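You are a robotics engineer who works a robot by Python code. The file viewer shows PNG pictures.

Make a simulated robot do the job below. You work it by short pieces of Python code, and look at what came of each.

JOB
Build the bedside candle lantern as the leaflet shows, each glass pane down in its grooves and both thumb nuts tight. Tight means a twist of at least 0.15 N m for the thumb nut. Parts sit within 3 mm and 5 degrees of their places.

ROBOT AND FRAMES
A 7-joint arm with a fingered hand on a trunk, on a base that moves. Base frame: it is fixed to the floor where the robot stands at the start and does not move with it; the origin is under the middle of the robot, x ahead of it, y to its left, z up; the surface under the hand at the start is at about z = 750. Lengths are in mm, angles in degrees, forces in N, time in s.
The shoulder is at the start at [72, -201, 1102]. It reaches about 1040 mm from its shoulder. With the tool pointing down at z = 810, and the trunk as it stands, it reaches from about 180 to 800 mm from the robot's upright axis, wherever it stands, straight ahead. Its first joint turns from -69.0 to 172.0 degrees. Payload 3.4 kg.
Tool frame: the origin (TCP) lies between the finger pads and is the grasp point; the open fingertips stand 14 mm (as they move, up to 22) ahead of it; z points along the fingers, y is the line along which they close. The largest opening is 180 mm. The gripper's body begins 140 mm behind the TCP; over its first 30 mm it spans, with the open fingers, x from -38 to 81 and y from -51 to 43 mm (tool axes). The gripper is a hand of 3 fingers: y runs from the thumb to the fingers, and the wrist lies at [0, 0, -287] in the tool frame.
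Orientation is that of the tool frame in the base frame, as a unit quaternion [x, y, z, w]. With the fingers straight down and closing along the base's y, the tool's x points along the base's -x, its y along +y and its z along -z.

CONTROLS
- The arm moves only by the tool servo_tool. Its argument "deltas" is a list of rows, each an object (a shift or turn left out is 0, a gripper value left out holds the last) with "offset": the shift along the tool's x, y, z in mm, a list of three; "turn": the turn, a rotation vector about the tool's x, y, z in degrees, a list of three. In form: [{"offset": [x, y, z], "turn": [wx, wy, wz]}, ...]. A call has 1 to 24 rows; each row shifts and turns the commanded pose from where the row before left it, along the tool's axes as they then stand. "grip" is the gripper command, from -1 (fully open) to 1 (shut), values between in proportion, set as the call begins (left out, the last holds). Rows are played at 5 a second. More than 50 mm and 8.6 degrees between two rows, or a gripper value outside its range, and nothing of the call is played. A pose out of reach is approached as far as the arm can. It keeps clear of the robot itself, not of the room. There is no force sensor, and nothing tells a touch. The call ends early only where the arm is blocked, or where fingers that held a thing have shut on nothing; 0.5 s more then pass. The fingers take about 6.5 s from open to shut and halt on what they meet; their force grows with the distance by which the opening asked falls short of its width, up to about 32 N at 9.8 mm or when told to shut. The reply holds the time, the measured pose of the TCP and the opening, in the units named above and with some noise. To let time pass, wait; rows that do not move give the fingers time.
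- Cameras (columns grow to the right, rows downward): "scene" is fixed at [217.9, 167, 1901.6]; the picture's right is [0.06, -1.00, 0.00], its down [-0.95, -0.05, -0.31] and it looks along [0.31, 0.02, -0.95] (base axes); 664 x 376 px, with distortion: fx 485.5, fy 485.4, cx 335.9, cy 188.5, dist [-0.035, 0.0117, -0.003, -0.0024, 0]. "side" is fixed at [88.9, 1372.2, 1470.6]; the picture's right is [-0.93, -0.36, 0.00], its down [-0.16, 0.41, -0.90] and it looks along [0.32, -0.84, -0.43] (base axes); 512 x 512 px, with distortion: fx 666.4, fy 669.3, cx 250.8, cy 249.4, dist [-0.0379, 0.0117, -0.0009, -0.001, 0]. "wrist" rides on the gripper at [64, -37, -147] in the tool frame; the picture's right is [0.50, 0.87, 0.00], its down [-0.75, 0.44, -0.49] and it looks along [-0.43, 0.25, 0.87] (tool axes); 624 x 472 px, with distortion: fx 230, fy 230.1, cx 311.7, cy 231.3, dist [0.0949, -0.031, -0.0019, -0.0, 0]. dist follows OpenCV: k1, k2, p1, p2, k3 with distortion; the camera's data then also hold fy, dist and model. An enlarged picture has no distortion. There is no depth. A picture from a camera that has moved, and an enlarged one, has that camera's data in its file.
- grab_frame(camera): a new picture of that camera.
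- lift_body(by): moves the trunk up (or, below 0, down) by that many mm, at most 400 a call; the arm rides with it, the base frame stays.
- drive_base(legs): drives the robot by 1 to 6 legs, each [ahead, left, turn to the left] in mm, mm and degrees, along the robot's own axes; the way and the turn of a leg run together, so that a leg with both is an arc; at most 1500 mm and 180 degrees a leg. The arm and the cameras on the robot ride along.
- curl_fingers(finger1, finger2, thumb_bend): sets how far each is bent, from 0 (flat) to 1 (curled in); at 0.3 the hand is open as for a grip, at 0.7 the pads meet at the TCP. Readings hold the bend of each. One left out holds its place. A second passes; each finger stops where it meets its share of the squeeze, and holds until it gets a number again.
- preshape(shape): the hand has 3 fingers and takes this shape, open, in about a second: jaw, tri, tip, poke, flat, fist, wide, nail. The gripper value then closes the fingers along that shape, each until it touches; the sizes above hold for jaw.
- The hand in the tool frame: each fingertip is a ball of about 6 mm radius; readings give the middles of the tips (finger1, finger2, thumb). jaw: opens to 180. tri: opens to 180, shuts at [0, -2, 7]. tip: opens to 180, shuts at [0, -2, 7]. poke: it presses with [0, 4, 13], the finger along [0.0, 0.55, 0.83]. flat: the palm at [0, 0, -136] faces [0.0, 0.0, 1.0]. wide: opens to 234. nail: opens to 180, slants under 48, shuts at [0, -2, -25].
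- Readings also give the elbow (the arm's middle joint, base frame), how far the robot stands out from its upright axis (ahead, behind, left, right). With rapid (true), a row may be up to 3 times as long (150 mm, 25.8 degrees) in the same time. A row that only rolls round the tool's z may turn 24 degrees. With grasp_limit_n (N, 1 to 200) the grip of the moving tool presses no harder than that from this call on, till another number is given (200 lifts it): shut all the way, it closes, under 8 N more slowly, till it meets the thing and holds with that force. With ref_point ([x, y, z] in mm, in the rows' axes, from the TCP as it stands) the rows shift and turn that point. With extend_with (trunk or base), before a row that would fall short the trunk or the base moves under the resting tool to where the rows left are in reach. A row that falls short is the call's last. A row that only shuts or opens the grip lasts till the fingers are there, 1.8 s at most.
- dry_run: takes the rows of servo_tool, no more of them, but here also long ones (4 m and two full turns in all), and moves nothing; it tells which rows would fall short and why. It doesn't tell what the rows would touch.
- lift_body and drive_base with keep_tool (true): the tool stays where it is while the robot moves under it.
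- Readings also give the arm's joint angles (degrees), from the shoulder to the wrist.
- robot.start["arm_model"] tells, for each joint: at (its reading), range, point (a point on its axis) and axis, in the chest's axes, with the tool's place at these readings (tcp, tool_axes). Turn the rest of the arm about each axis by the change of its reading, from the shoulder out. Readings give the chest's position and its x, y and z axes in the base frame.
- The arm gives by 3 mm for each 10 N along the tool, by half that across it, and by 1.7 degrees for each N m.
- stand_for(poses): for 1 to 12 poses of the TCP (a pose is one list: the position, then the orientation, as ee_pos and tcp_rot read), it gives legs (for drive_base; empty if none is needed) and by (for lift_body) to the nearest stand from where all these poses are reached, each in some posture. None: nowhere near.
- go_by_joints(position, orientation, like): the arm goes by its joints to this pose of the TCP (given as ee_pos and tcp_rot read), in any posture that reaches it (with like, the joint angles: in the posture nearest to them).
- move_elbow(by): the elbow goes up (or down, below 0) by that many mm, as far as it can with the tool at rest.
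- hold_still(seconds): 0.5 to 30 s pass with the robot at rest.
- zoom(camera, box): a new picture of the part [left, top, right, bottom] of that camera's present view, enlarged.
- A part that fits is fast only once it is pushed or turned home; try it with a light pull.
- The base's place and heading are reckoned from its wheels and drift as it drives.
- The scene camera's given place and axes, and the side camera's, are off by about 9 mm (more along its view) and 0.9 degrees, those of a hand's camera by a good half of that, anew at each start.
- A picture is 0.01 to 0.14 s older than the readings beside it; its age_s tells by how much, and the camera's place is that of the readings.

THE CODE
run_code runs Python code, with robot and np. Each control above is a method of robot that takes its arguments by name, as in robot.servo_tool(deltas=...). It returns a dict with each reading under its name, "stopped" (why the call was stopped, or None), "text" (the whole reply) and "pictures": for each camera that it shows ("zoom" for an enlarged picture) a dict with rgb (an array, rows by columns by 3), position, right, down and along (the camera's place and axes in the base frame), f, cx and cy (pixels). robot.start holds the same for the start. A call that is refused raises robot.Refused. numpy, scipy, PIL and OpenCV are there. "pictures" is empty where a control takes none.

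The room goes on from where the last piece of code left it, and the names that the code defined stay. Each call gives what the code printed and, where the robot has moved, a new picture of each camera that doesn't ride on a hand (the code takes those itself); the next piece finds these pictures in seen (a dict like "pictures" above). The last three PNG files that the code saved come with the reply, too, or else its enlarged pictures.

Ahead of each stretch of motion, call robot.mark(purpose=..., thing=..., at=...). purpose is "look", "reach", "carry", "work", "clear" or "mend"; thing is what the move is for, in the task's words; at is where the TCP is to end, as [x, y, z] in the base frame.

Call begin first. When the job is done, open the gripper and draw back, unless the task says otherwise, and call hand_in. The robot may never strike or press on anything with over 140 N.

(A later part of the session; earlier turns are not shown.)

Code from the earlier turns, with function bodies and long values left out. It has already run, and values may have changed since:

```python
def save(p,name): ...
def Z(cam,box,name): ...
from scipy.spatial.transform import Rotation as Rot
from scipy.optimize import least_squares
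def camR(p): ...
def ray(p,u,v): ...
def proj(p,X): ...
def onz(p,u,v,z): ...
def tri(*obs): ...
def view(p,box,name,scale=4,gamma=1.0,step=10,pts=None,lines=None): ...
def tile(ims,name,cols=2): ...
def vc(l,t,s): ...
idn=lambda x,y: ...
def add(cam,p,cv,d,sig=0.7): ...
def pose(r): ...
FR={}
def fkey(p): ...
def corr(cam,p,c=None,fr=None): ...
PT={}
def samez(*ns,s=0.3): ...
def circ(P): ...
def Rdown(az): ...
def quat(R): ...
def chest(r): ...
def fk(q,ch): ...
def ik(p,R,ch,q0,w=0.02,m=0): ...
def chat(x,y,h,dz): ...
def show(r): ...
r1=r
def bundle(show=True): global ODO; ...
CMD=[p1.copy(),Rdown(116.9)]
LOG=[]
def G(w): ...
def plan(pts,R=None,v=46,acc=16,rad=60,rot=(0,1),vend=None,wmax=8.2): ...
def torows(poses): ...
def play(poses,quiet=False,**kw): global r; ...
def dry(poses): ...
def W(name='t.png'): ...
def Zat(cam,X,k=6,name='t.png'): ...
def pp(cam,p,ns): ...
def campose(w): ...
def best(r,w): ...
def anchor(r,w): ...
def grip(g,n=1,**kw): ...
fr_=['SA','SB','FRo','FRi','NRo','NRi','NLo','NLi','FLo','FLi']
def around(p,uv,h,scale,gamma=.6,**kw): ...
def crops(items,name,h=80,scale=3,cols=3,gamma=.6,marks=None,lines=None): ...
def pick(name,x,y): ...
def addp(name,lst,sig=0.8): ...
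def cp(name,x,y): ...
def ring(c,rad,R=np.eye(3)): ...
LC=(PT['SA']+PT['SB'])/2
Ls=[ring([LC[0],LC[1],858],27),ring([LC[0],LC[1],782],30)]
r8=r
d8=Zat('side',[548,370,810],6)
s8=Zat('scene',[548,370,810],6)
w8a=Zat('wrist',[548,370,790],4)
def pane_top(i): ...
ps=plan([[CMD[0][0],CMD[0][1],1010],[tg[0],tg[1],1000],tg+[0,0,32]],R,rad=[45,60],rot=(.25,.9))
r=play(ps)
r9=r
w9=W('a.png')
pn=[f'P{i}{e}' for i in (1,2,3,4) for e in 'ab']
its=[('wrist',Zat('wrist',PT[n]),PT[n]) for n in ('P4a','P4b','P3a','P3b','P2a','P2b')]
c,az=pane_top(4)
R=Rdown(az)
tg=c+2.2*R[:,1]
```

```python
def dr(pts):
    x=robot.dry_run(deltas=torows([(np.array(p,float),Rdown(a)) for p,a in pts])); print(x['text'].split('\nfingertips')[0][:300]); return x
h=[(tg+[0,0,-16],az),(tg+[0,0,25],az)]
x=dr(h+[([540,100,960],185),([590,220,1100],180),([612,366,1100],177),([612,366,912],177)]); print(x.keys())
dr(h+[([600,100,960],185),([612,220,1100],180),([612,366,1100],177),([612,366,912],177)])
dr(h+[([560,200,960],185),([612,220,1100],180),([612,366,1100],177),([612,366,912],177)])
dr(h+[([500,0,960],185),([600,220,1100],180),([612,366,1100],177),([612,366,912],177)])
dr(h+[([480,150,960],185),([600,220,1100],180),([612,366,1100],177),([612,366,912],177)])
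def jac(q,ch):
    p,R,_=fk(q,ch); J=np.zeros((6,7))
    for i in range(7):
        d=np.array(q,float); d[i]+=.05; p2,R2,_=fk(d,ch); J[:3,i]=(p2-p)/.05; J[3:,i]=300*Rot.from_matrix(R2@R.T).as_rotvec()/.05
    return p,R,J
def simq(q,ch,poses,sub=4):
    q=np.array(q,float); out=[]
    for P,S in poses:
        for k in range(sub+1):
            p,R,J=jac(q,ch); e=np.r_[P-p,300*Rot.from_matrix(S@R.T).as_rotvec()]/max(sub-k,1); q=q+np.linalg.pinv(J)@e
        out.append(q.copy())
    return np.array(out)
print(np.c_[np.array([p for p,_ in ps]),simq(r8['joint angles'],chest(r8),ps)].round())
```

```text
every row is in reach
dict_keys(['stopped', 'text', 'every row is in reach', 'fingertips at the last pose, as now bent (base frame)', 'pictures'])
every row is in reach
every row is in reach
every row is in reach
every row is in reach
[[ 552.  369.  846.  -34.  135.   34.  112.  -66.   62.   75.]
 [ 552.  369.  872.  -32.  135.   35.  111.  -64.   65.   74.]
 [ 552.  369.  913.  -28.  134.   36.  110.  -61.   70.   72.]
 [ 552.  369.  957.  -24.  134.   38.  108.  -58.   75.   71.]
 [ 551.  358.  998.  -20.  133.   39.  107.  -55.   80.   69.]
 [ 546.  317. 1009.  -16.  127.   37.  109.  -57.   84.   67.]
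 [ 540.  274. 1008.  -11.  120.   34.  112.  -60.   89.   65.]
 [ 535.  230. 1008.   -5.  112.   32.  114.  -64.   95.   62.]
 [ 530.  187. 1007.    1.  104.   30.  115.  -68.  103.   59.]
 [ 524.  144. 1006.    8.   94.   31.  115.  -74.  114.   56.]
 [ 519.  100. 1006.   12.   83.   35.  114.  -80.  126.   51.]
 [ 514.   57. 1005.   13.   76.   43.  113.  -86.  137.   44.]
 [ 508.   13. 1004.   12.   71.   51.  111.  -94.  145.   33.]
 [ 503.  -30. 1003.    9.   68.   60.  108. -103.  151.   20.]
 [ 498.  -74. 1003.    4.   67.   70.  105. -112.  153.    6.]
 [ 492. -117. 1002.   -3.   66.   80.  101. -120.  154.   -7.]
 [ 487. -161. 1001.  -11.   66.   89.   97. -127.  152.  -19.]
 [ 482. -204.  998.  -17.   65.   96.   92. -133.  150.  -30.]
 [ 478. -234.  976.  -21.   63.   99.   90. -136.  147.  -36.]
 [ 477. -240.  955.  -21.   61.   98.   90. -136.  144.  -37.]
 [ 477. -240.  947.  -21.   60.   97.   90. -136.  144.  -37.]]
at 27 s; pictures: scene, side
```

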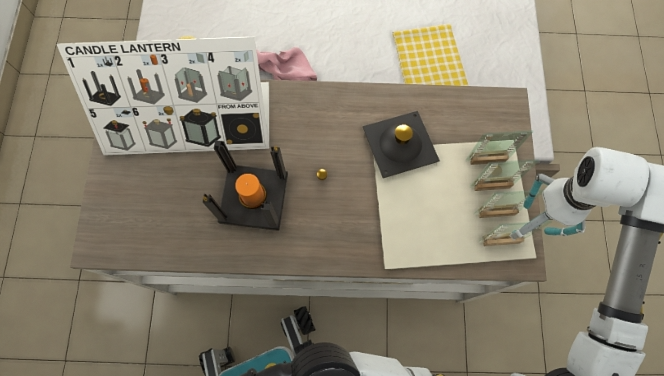

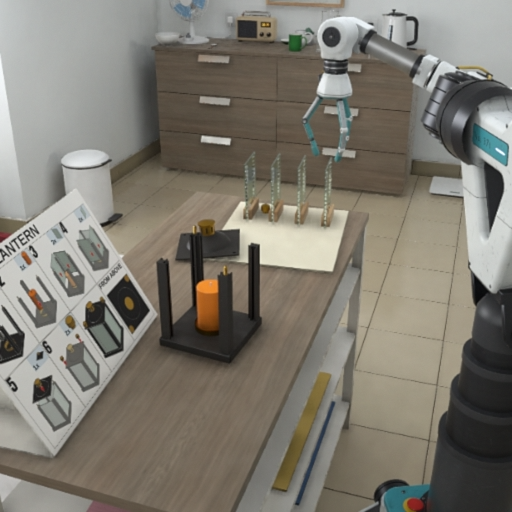

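```python
def pane_top(i):
    a,b=PT[f'P{i}a'],PT[f'P{i}b']; d=(a-b); az=np.degrees(np.arctan2(d[1],d[0]))+90; R=Rdown(az); return (a+b)/2+2.0*R[:,1],az
c,az=pane_top(4); R=Rdown(az); tg=c+2.2*R[:,1]
off=best(r9,w9)[0]-CMD[0]
r=play(plan([tg+[0,0,10]-off,tg+[0,0,-16]-off],R,v=12,acc=6,rad=12),grip=G(28)); r10=r
w10=W('t.png'); print(best(r,w10)[0],tg)
a=Zat('wrist',c,2.5); d=Zat('side',c,6)
def pane_lines(c,R,w=114,h=158,t=4):
    L=[]
    for s in (-1,1): L.append(np.array([c+R@[x*w/2,s*t/2,z*h] for x,z in ((-1,0),(1,0),(1,1),(-1,1),(-1,0))]))
    return L
def ov(items,Ls,name='t.png',s=1.2,cols=2,gamma=1,pts=None): tile([view(p,[0,0,700,520],None,s,gamma,40,lines=[proj(corr(c,p),L) for L in Ls],pts=None if pts is None else proj(corr(c,p),pts)) for c,p in items],name,cols)
ov([('wrist',a),('side',d)],pane_lines(c,R))
```

```text
t 29.1 pos [ 479.  -242.6  897.1] az 187.06 ztilt [-0.17  0.15] grip 28.2 stopped None
  q [-56.2, 52.9, 85.9, 90.7, -108.1, 109.2, -19.1] tips [[16.8, 10.2, 6.6], [-18.5, 9.6, 6.6], [0.4, -20.2, 6.6]] base [19.4, 333.3, 26.9] chest [44.4, 334.2, 1186.3]
  meas-cmd [-3.27 -0.    0.7 ] [ 0.15  0.17 -0.1 ]
[ 478.51 -242.28  897.52] [ 476.78 -240.59  914.96]
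at 29 s; pictures: scene, side, t.png
```

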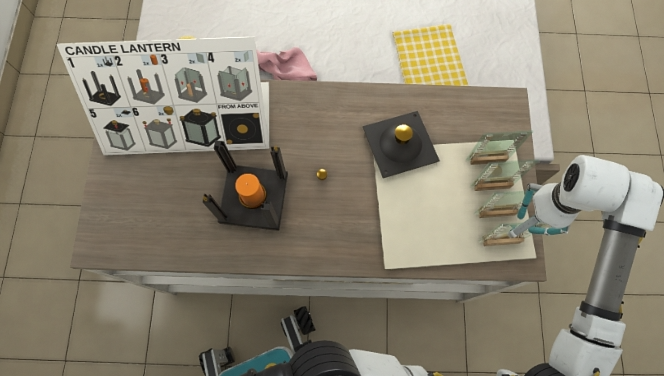

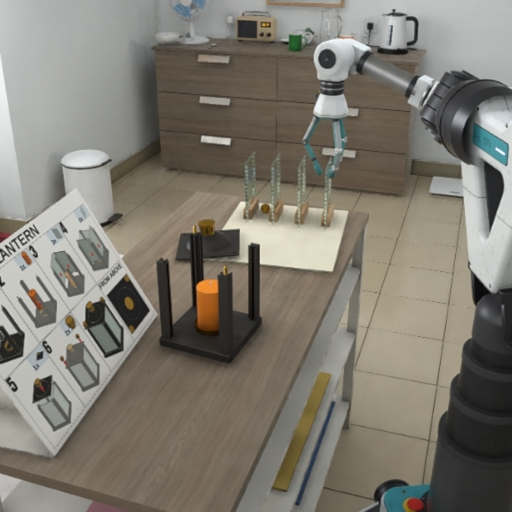

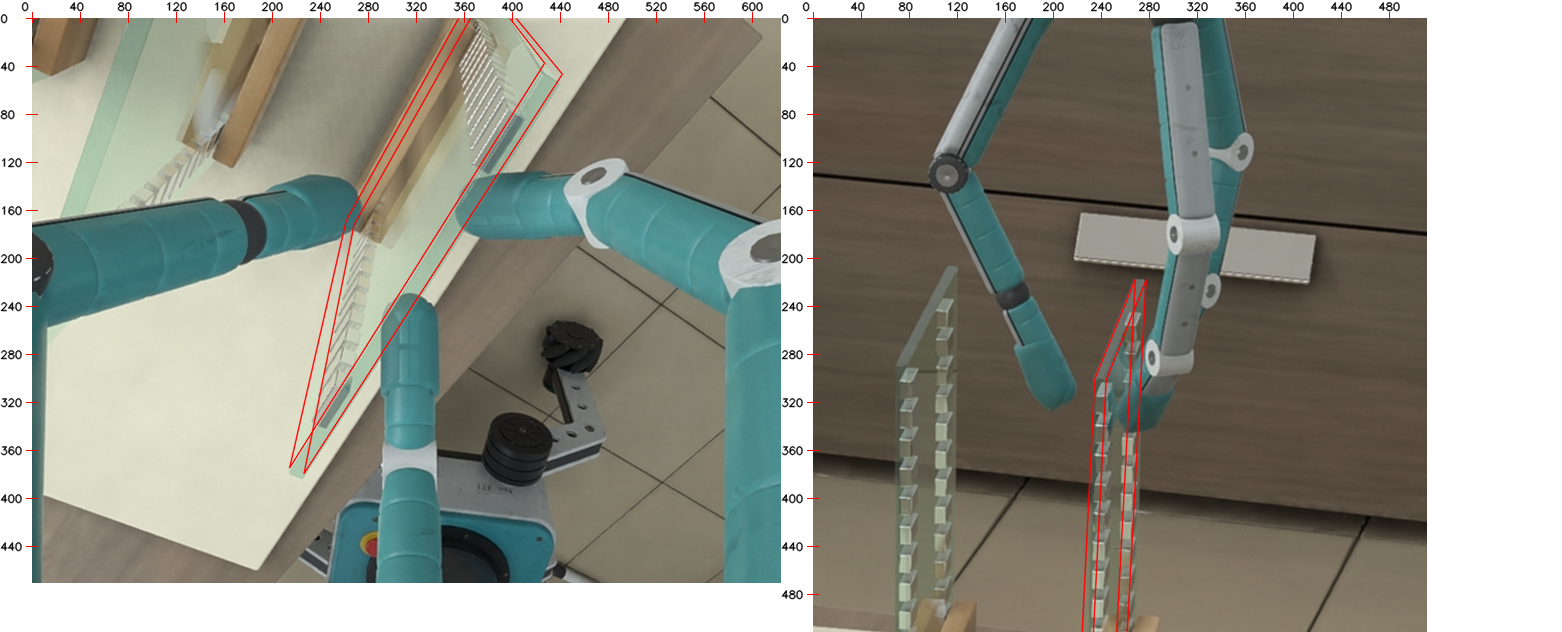

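```python
t_=CMD[0]+[-1.7,1.7,0]
r=play([(t_,CMD[1])]*5,grip=1,grasp_limit_n=16); r11=r
w11=W('t.png'); print(best(r,w11)[0],tg)
a=Zat('wrist',c,2.5); d=Zat('side',c+[0,0,-60],5); b=Zat('wrist',c+[0,0,-24],6)
ov([('wrist',a),('side',d),('wrist',b)],pane_lines(c,R))
```

```text
t 31.4 pos [ 477.8 -239.3  897.8] az 187.06 ztilt [-0.17  0.15] grip 2.5 stopped None
  q [-56.3, 52.7, 86.0, 91.1, -108.0, 109.3, -18.8] tips [[4.6, 3.4, 5.4], [-4.1, 3.4, 6.5], [0.7, -7.5, 6.9]] base [19.4, 333.3, 27.0] chest [44.9, 334.2, 1186.2]
  meas-cmd [-2.77  1.6   1.4 ] [ 0.15  0.17 -0.1 ]
[ 478.31 -240.38  897.64] [ 476.78 -240.59  914.96]
at 31 s; pictures: scene, side, t.png
```

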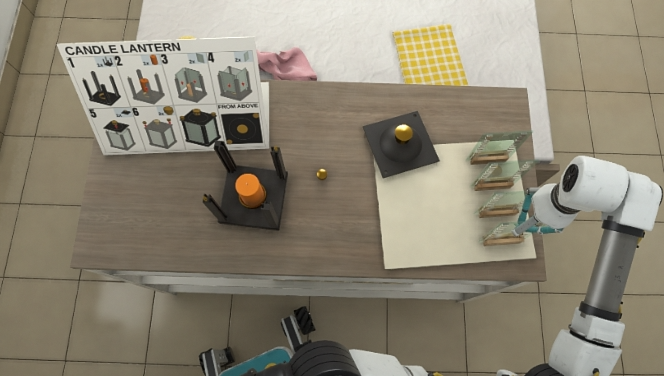

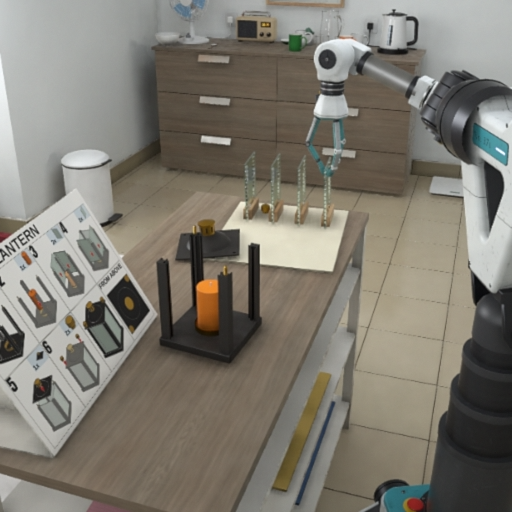

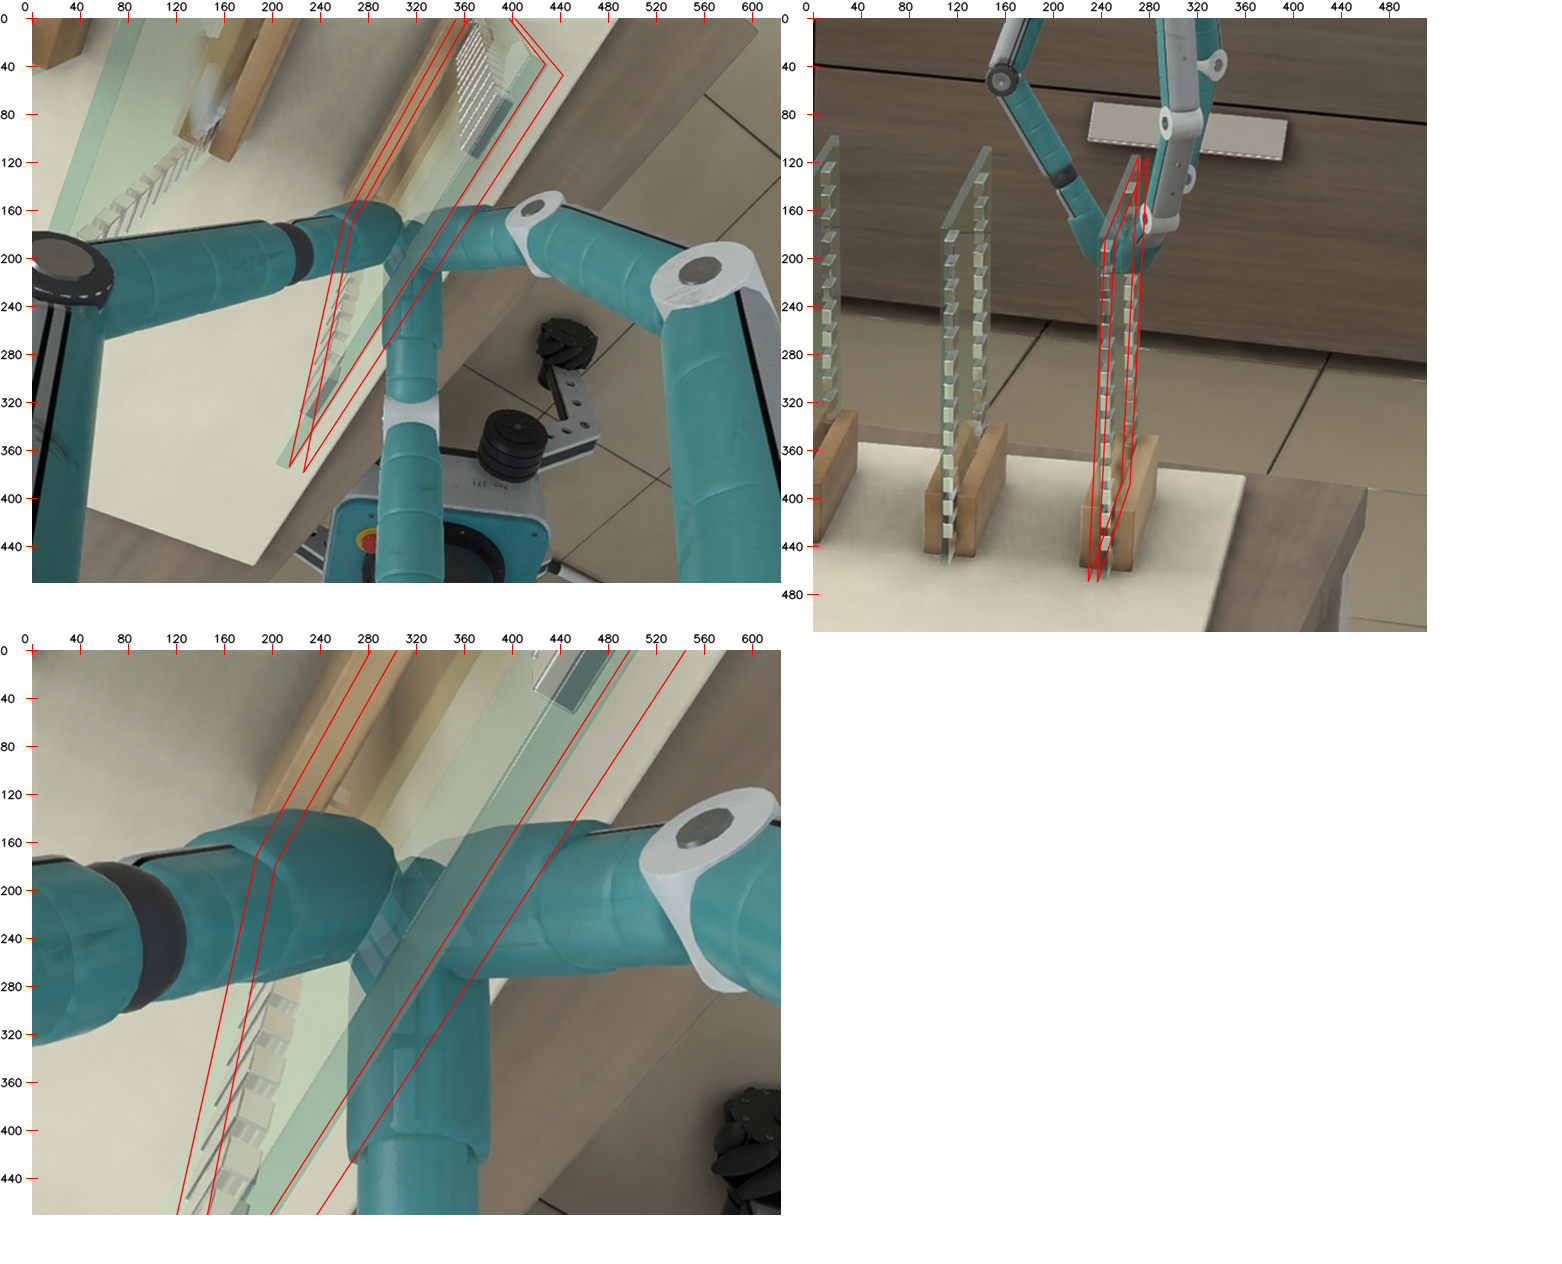

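```python
robot.mark(purpose='carry',thing='glass pane',at=[610,366,912])
r=play(plan([CMD[0]+[0,0,42]],v=12,acc=5)); r12=r
w12=W('t.png'); pb,Rb=best(r,w12); print(pb)
c2=pb+Rb@[0,-2.2,-17.3]
a=Zat('wrist',c2,2.5); d=Zat('side',c2+[0,0,-90],5); s=Zat('scene',c2+[0,0,-90],4)
ov([('wrist',a),('side',d),('scene',s)],pane_lines(c2,Rb))
```

```text
t 33.4 pos [ 478.8 -241.7  939. ] az 187.06 ztilt [-0.17  0.15] grip 2.5 stopped None
  q [-57.7, 54.9, 91.8, 90.5, -107.0, 114.2, -18.7] tips [[4.6, 3.4, 5.4], [-4.1, 3.4, 6.5], [0.7, -7.5, 6.9]] base [19.4, 333.3, 27.0] chest [45.6, 332.7, 1186.5]
  meas-cmd [-1.77 -0.8   0.6 ] [ 0.15  0.17 -0.1 ]
[ 478.34 -241.05  939.58]
at 33 s; pictures: scene, side, t.png
```

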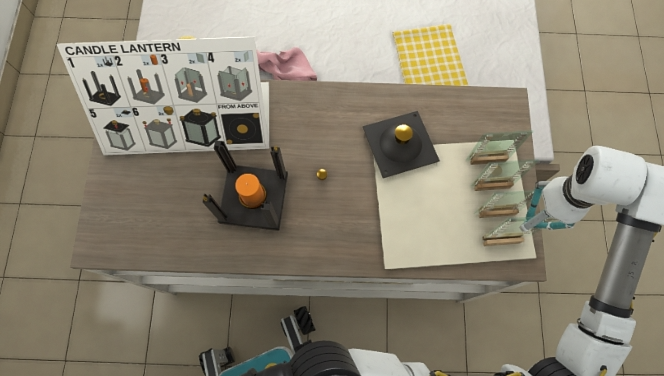

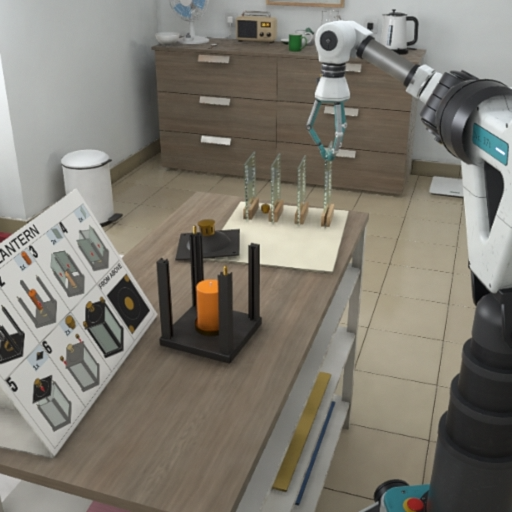

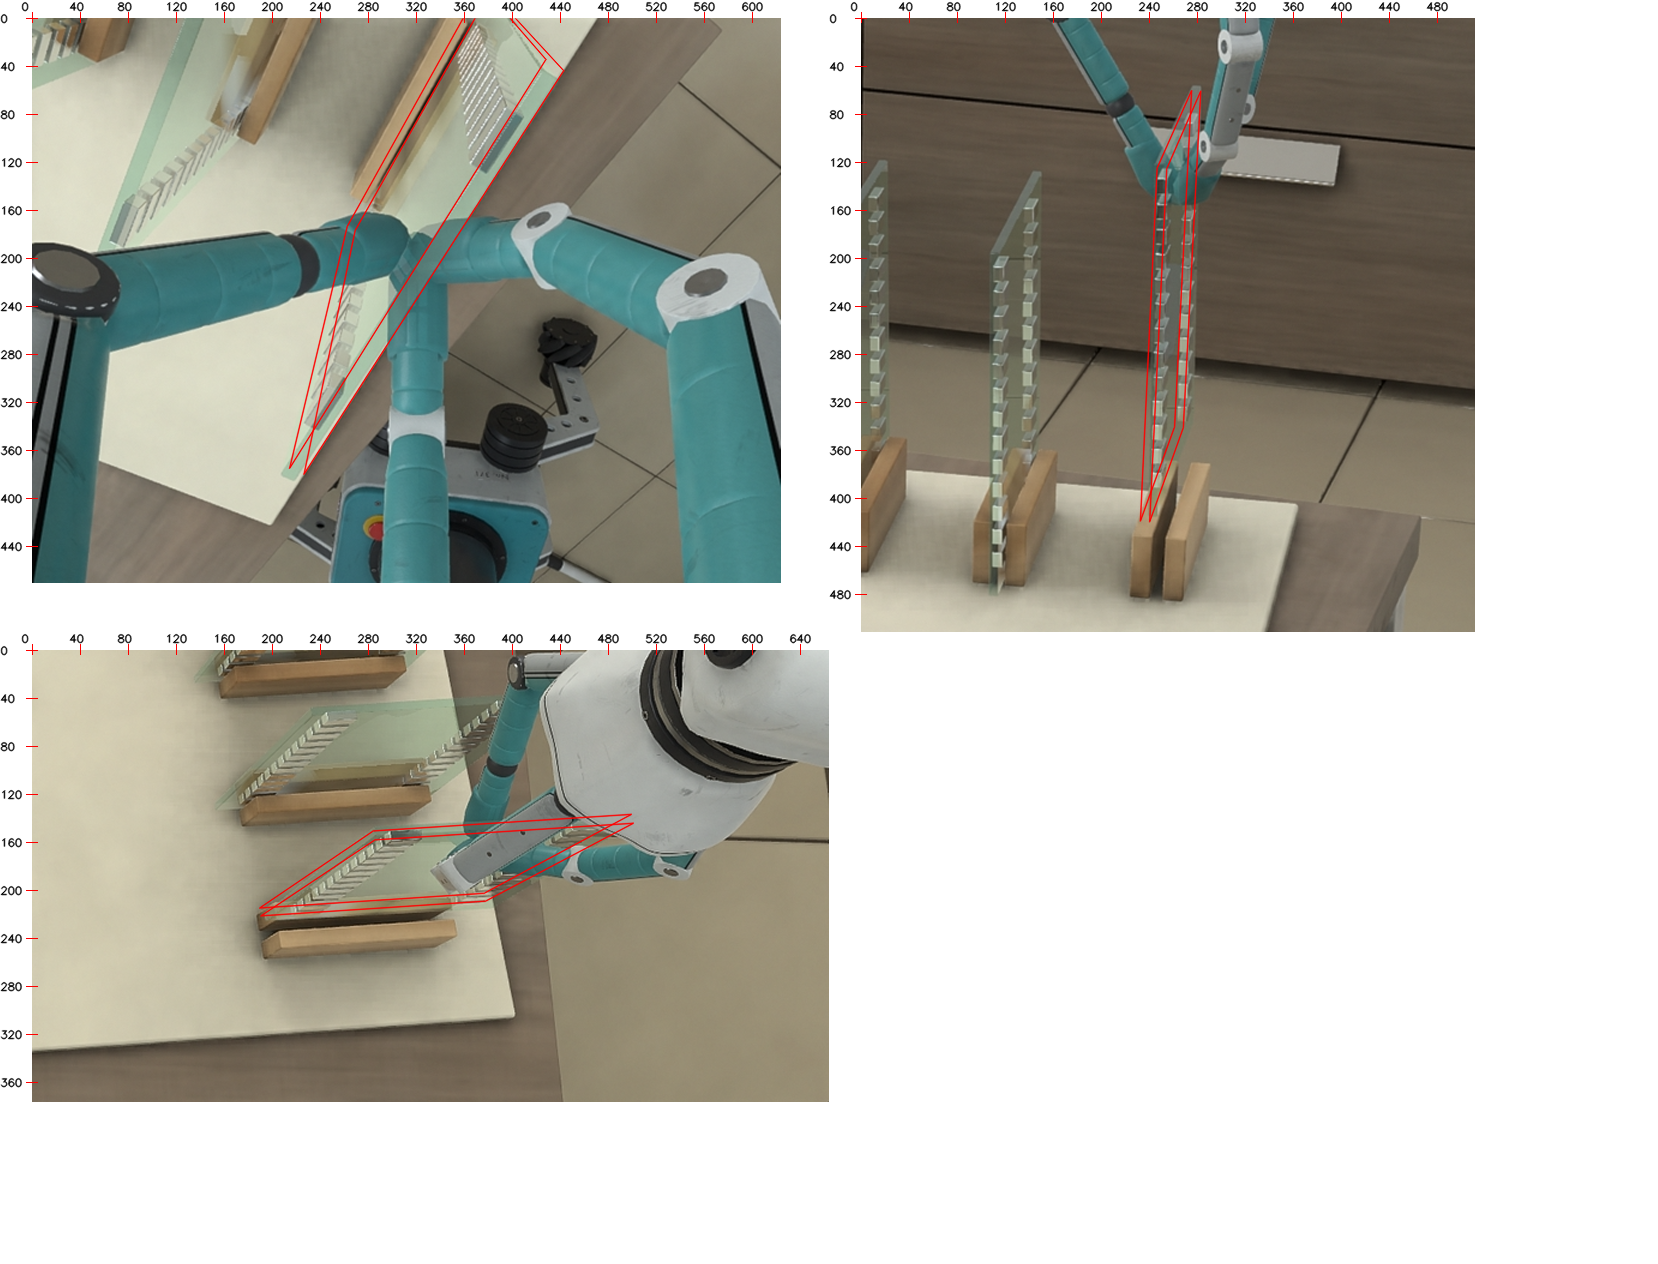

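```python
def lantern():
    global LC,LAZ
    M={'SA':(64.3,-64.3),'SB':(-64.3,64.3),'FRi':(58.2,-58.2),'NRi':(-58.2,-58.2),'NLi':(-58.2,58.2),'FLi':(58.2,58.2),'FRo':(70.6,-70.6),'NRo':(-70.6,-70.6),'NLo':(-70.6,70.6),'FLo':(70.6,70.6)}
    a=np.array([complex(*M[k]) for k in M]); b=np.array([complex(*PT[k][:2]) for k in M]); s=((b-b.mean())*a.conj()).sum()/(abs(a)**2).sum()
    LC=np.array([b.mean().real,b.mean().imag,PT['FRi'][2]]); LAZ=np.degrees(np.angle(s)); print(LC,LAZ,abs(s))
lantern()
def slot(k):  # 0 far,1 left,2 near,3 right
    a=np.radians(LAZ+90*k); return LC+64.4*np.array([np.cos(a),np.sin(a),0])
def RV(*v): return Rot.from_rotvec(np.radians(v)).as_matrix()
HP=[np.array([0,-3.2,-19.5]),RV(-2.5,0,0)]  # pane top centre and axes in the tool
def tool_for(top,Rp): Rt=Rp@HP[1].T; return top-Rt@HP[0],Rt
OFF=np.array([-2.4,0,0.8])
pt,Rt=tool_for(slot(0)+[0,0,158+24],Rdown(180+LAZ)); print(pt)
ps=plan([[490,-120,950],[525,50,965],[600,190,1106],[pt[0],pt[1]-30,1104],pt-OFF],Rt,v=36,acc=9,rad=[40,70,50,20],rot=(.3,.9)); print(len(ps)); 
x=robot.dry_run(deltas=torows(ps[:24])); print(x['text'])
```

```text
[548.43 368.95 930.03] -3.522010934073243 1.001726220835822
[ 610.37  365.14 1092.41]
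23
every row is in reach
fingertips at the last pose, as now bent (base frame): [[607.0, 362.0, 1086.0], [608.0, 370.0, 1085.0], [618.0, 365.0, 1086.0]]
at 33 s; pictures: scene, side
```

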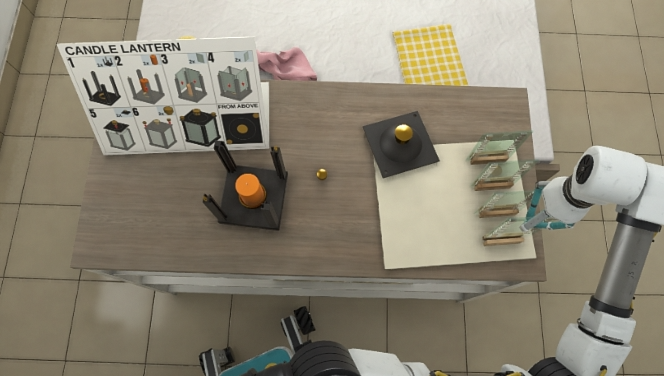

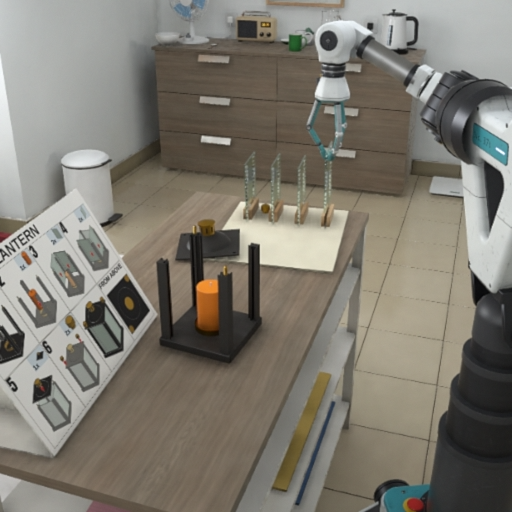

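```python
def ok(ps):
    x=robot.dry_run(deltas=torows(ps[:24] if len(ps)<=24 else ps[len(ps)%2+1::2] if False else [ps[i] for i in np.linspace(0,len(ps)-1,24).round().astype(int)])); g=x['text'].startswith('every row')
    if not g: print(x['text'])
    return g
ps=plan([[490,-120,950],[525,40,965],[596,170,1120],[pt[0],pt[1]-20,1116],pt-OFF],Rt,v=36,acc=9,rad=[40,70,50,20],rot=(.3,.9)); print(len(ps))
assert ok(ps)
r=play(ps); r13=r
def look_pane(name='t.png',bottom_only=False):
    global w_,pb,Rb,ptop,Rp,its
    w_=W('t.png'); pb,Rb=best(r,w_); ptop,Rp=pb+Rb@HP[0],Rb@HP[1]
    K=lambda x,z: ptop+Rp@[57*x,0,158*z]
    its=[('wrist',Zat('wrist',[K(1,0),K(1,1)]),K(1,0))]; its.append(('wrist',its[0][1],K(1,1)))
    its+=[('wrist',Zat('wrist',K(-1,0)),K(-1,0))]
    d=Zat('side',K(0,1)); s=Zat('scene',K(0,1)); wb_=Zat('wrist',K(-1,1))
    its+=[('wrist',wb_,K(-1,1)),('side',d,K(1,1)),('side',d,K(-1,1)),('scene',s,K(1,1)),('scene',s,K(-1,1))]
    crops(its,name,h=60,scale=3,cols=4,gamma=.8,marks=[ptop+Rp@[57*x,2*y,158*z] for x in(-1,1) for y in (-1,1) for z in (0,1)])
look_pane(); save(w_,'a.png'); print(pb)
```

```text
24
t 39.4 pos [ 609.1  365.3 1093.4] az 176.52 ztilt [ 2.26 -0.23] grip 2.5 stopped None
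  q [-46.1, 131.9, 64.9, 90.4, -67.6, 94.4, 67.9] tips [[4.6, 3.4, 5.4], [-4.1, 3.4, 6.5], [0.7, -7.5, 6.9]] base [19.4, 333.3, 27.0] chest [49.1, 339.1, 1177.0]
  meas-cmd [-3.67  0.16  1.79] [-0.08  0.23  0.03]
[ 608.66  365.44 1093.21]
at 39 s; pictures: scene, side, t.png, a.png
```

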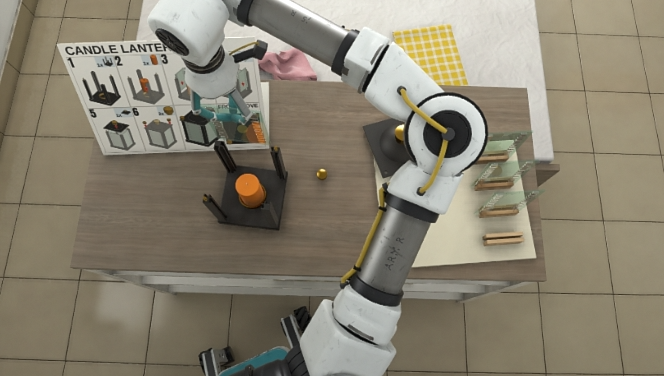

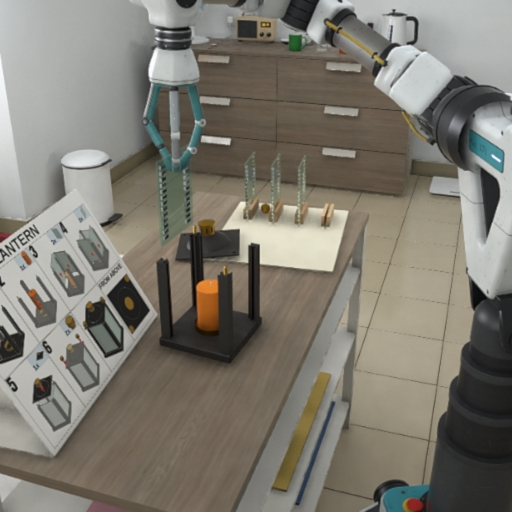

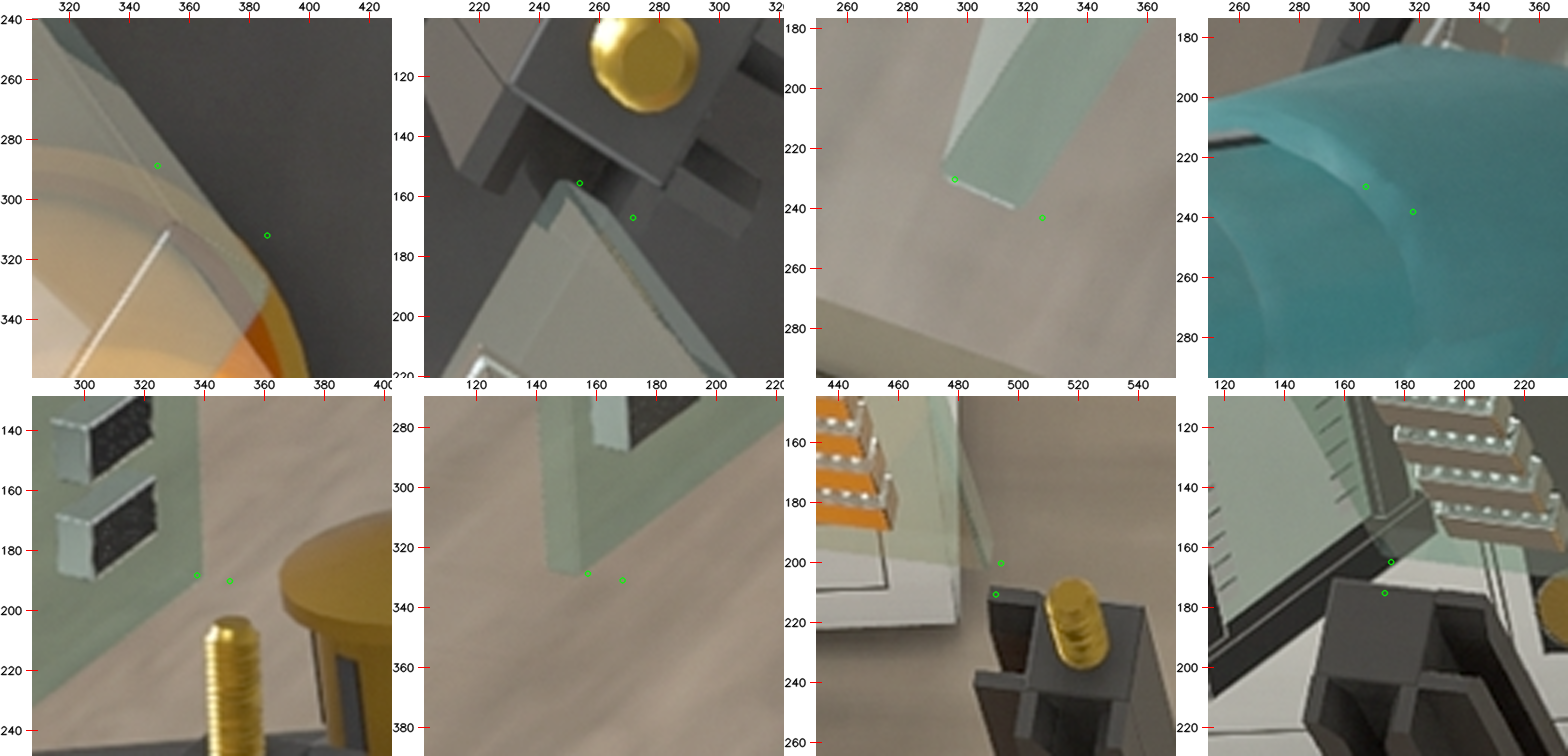

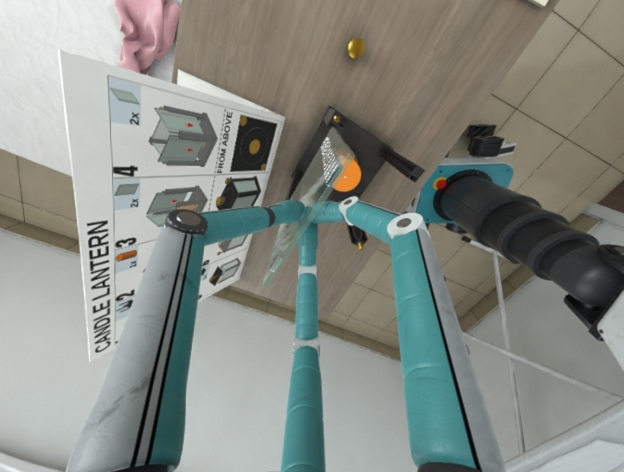

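```python
def fitbody(obs,p0,R0,pts,extra0=(),extra_sd=(),pri=(20,20)):
    # obs: (key,(pic,u,v),sig); pts(key,extra)->local point
    def f(x):
        R=R0@RV(*x[3:6]); p=p0+x[:3]
        return np.r_[np.concatenate([(proj(o[0],p+R@pts(k,x[6:]))[0]-o[1:])/s for k,o,s in obs]),x[:3]/pri[0],x[3:6]/pri[1],(x[6:]-np.array(extra0))/np.array(extra_sd)]
    s=least_squares(f,np.r_[np.zeros(6),extra0],diff_step=None,loss='soft_l1',f_scale=2); x=s.x; sd=np.sqrt(np.diag(np.linalg.inv(s.jac.T@s.jac)))
    print('res',f(x)[:2*len(obs)].round(1),'extra',x[6:],'sd',sd); return p0+x[:3],R0@RV(*x[3:6]),x[6:]
def fixframe(lst):
    # lst: (world point,(cam,pic,u,v))
    key=fkey(lst[0][1][1])
    def f(x): return np.r_[np.concatenate([(proj(corr('wrist',o[1],fr=x),X)[0]-o[2:])/1.0 for X,o in lst]),x/[.5,.5,.5,.06,.06,.06]]
    s=least_squares(f,np.zeros(6)); FR[key]=s.x; print('frame',s.x,'res',s.fun[:-6].round(1))
def truepose(w):
    x=FR.get(fkey(w),np.zeros(6)); q=corr('wrist',w,c=np.zeros(6),fr=x); return campose(q)
PD=[114.,158.]
def fit_pane(name,lst,k,sd=(1,2)):
    global ptop,Rp,pb,Rb
    ptop,Rp,e=fitbody([(key,cp(name,x,y),1.0) for key,x,y in lst],ptop,Rp,lambda k,e:np.array([k[0]*e[0]/2,2*k[1],k[2]*e[1]]),PD,sd)
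    a,A=truepose(w_); pb=(2*a+pose(r)[0])/3; Rb=A; HP[:]=[Rb.T@(ptop-pb),Rb.T@Rp]
    S=Rdown(LAZ+(180 if k%2==0 else 270))
    print('in hand',HP[0],np.degrees(Rot.from_matrix(HP[1]).as_rotvec()),'| vs slot rot',np.degrees(Rot.from_matrix(S.T@Rp).as_rotvec()))
    print('bottom mid',S.T@(ptop+Rp@[0,0,e[1]]-slot(k)),'ends',S.T@(ptop+Rp@[57,0,e[1]]-slot(k)),S.T@(ptop+Rp@[-57,0,e[1]]-slot(k)),'top',S.T@(ptop-slot(k)))
    return e
fixframe([(PT['SA'],pick('t.png',650,58)),(PT['FRi'],pick('t.png',665,189))])
e=fit_pane('t.png',[((1,-1,0),173,224),((1,1,0),272,290),((1,-1,1),562,178),((-1,-1,0),939,174),((-1,1,0),1020,211),((1,1,1),203,568),((-1,-1,1),547,572),((-1,1,1),581,577),((1,1,1),988,571),((-1,1,1),1388,557)],0)
def pm(): return [ptop+Rp@[PD[0]/2*x,2*y,PD[1]*z] for x in(-1,1) for y in (-1,1) for z in (0,1)]
PD[:]=e
crops(its,'t.png',h=60,scale=3,cols=4,gamma=.8,marks=pm()+[PT[n] for n in fr_])
```

```text
frame [-0.91 -0.08  0.09  0.   -0.07 -0.03] res [ 0.5  0.4 -1.3 -0.5]
res [-1.5 -0.5  1.2  0.9 -0.3 -0.7 -0.9 -0.2  1.   0.1  0.8  2.2 -0.2 -1.4 -0.1 -0.5  0.8  0.4 -1.1  0.5] extra [113.89 156.84] sd [0.09 0.2  0.36 0.06 0.07 0.06 0.32 0.5 ]
in hand [ -1.34  -3.29 -18.79] [-1.55  0.41  0.99] | vs slot rot [0.77 0.38 0.83]
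bottom mid [ -0.88  -1.07 -25.15] ends [ 56.11  -0.25 -25.52] [-57.88  -1.89 -24.78] top [  -1.93    1.03 -181.97]
at 39 s; pictures: t.png
```

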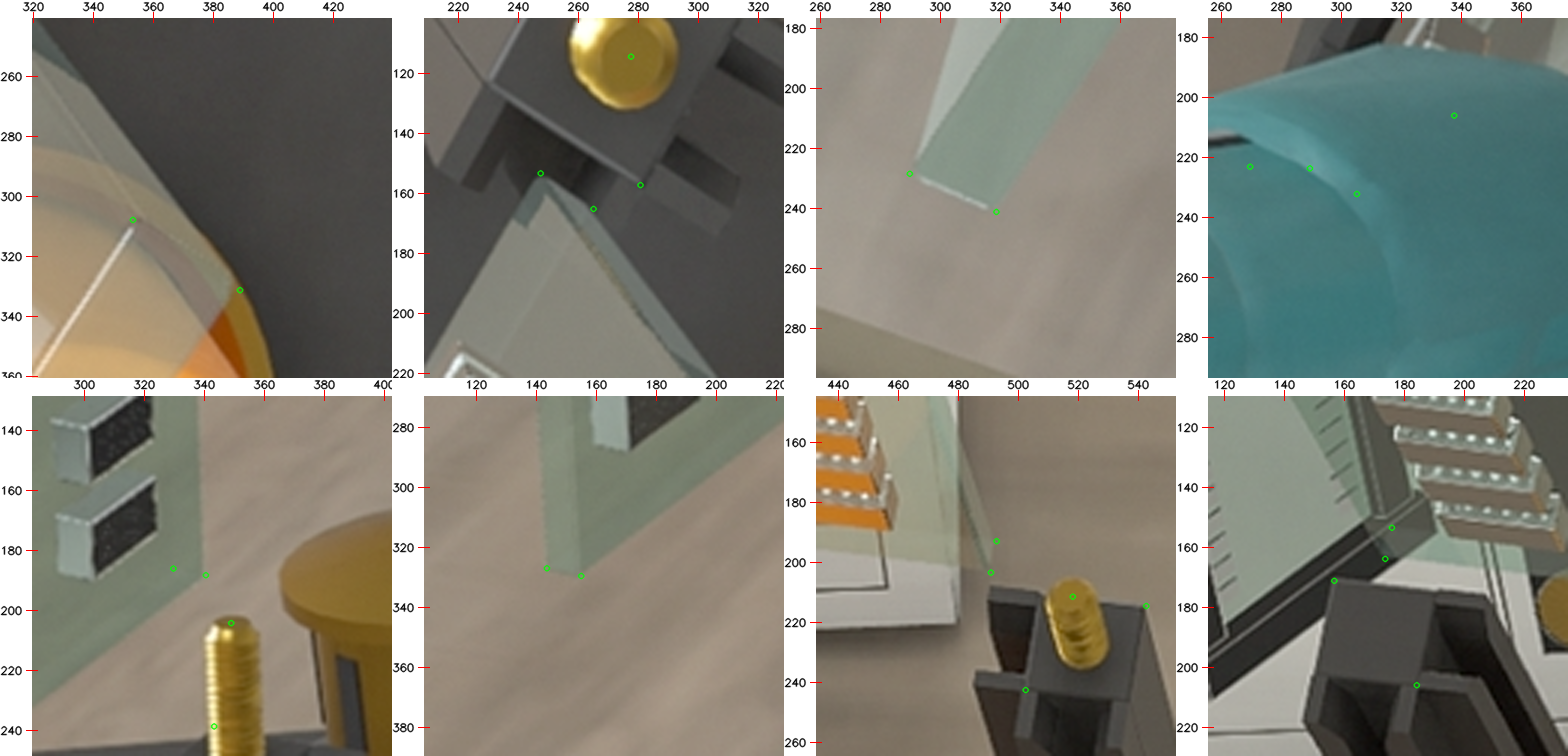

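```python
def slotR(k): return Rdown(LAZ+(180 if k%2==0 else 270))
def cmd_for(top,S):
    # commanded pose that brings the measured body (ptop,Rp) to (top,S)
    D=S@Rp.T; return CMD[0]+(top+D@(pb-ptop))-pb, D@CMD[1]
k=0
pt,Rt=cmd_for(slot(k)+[0,0,PD[1]+3.5],slotR(k)); print(pt-CMD[0])
r=play(plan([pt+[0,0,12],pt],Rt,v=6,acc=3,rad=6,rot=(0,.5),vend=1.5))
look_pane()
```

```text
[  0.68  -1.89 -21.61]
t 41.3 pos [ 610.2  364.1 1071. ] az 177.08 ztilt [1.71 0.36] grip 2.5 stopped None
  q [-48.7, 130.4, 65.4, 91.8, -68.9, 92.6, 67.6] tips [[3.9, 4.9, 6.3], [-4.1, 3.4, 6.5], [0.7, -7.5, 6.9]] base [19.4, 333.3, 27.0] chest [49.1, 338.9, 1178.7]
  meas-cmd [-3.25  0.85  1.  ] [ 0.07  0.04 -0.21]
at 41 s; pictures: scene, side, t.png
```

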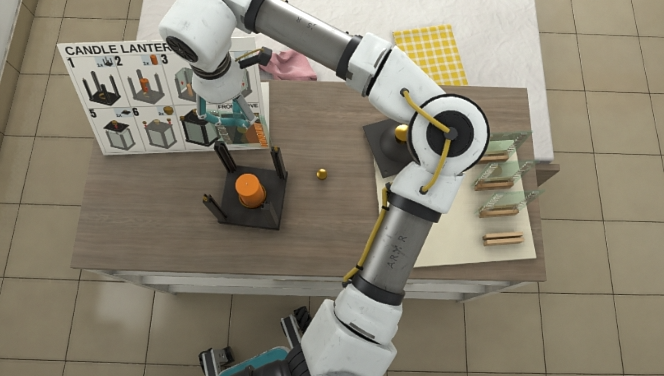

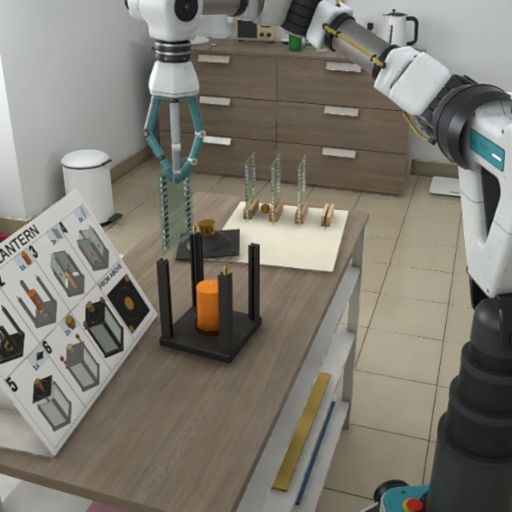

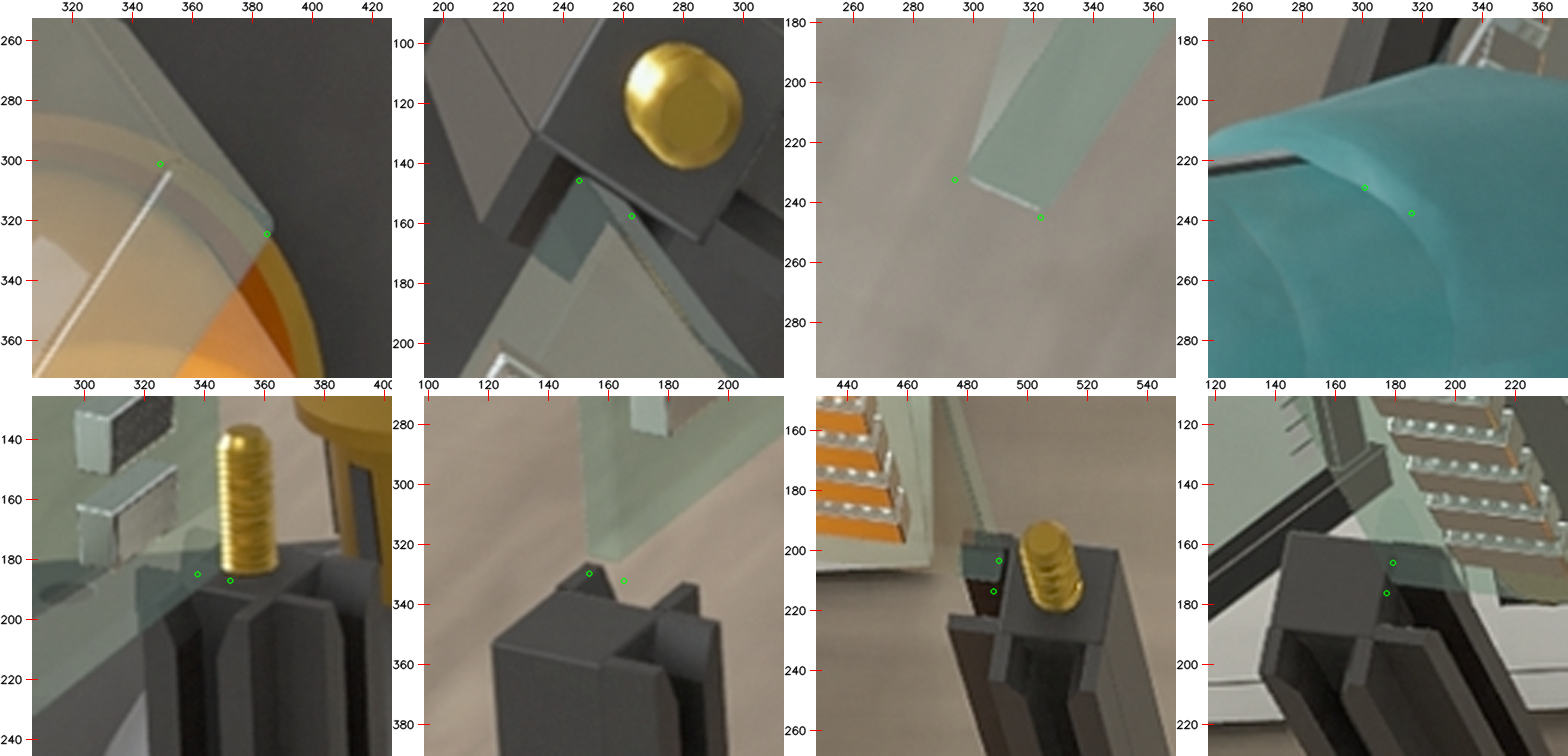

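```python
fixframe([(PT['SA'],pick('t.png',694,114)),(PT['FRi'],pick('t.png',701,243))])
e=fit_pane('t.png',[((1,-1,0),175,165),((1,1,0),275,228),((1,-1,1),583,171),((-1,-1,0),964,177),((-1,1,0),1044,211),((-1,-1,1),587,556),((-1,1,1),620,562),((1,1,1),1000,582),((-1,1,1),1394,584)],0,sd=(.3,.5))
```

```text
frame [-0.14 -0.36 -0.16  0.03 -0.01 -0.01] res [ 0.1 -0.5 -0.2  0.2]
res [-1.  -1.2  1.2  1.2 -0.2  0.1 -1.  -0.6  0.9  0.6 -0.  -0.1  0.5  0.4  0.2 -0.1 -0.  -0.1] extra [113.89 156.64] sd [0.08 0.13 0.24 0.06 0.06 0.06 0.2  0.33]
in hand [ -0.97  -3.28 -18.88] [-1.4   0.51  1.04] | vs slot rot [0.36 0.13 0.43]
bottom mid [ 0.97 -1.39 -3.38] ends [57.97 -0.97 -3.51] [-56.03  -1.82  -3.25] top [   0.6    -0.4  -160.02]
at 41 s; pictures: none, as the robot has not moved
```

```python
PD[:]=e
pt,Rt=cmd_for(slot(k)+[0,0,PD[1]+1.2],slotR(k)); print(pt-CMD[0])
r=play(plan([pt],Rt,v=1.2,acc=1,vend=.6))
look_pane()
```

```text
[-0.47  0.66 -2.16]
t 42.1 pos [ 609.9  365.1 1069.3] az 177.56 ztilt [1.63 0.29] grip 2.5 stopped None
  q [-48.9, 130.4, 65.3, 91.7, -68.9, 92.4, 67.0] tips [[3.7, 3.8, 5.6], [-4.1, 3.4, 6.5], [0.7, -7.5, 6.9]] base [19.4, 333.3, 27.0] chest [49.1, 338.9, 1178.7]
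  meas-cmd [-3.08  1.19  1.46] [-0.17 -0.24 -0.15]
at 42 s; pictures: scene, side, t.png
```

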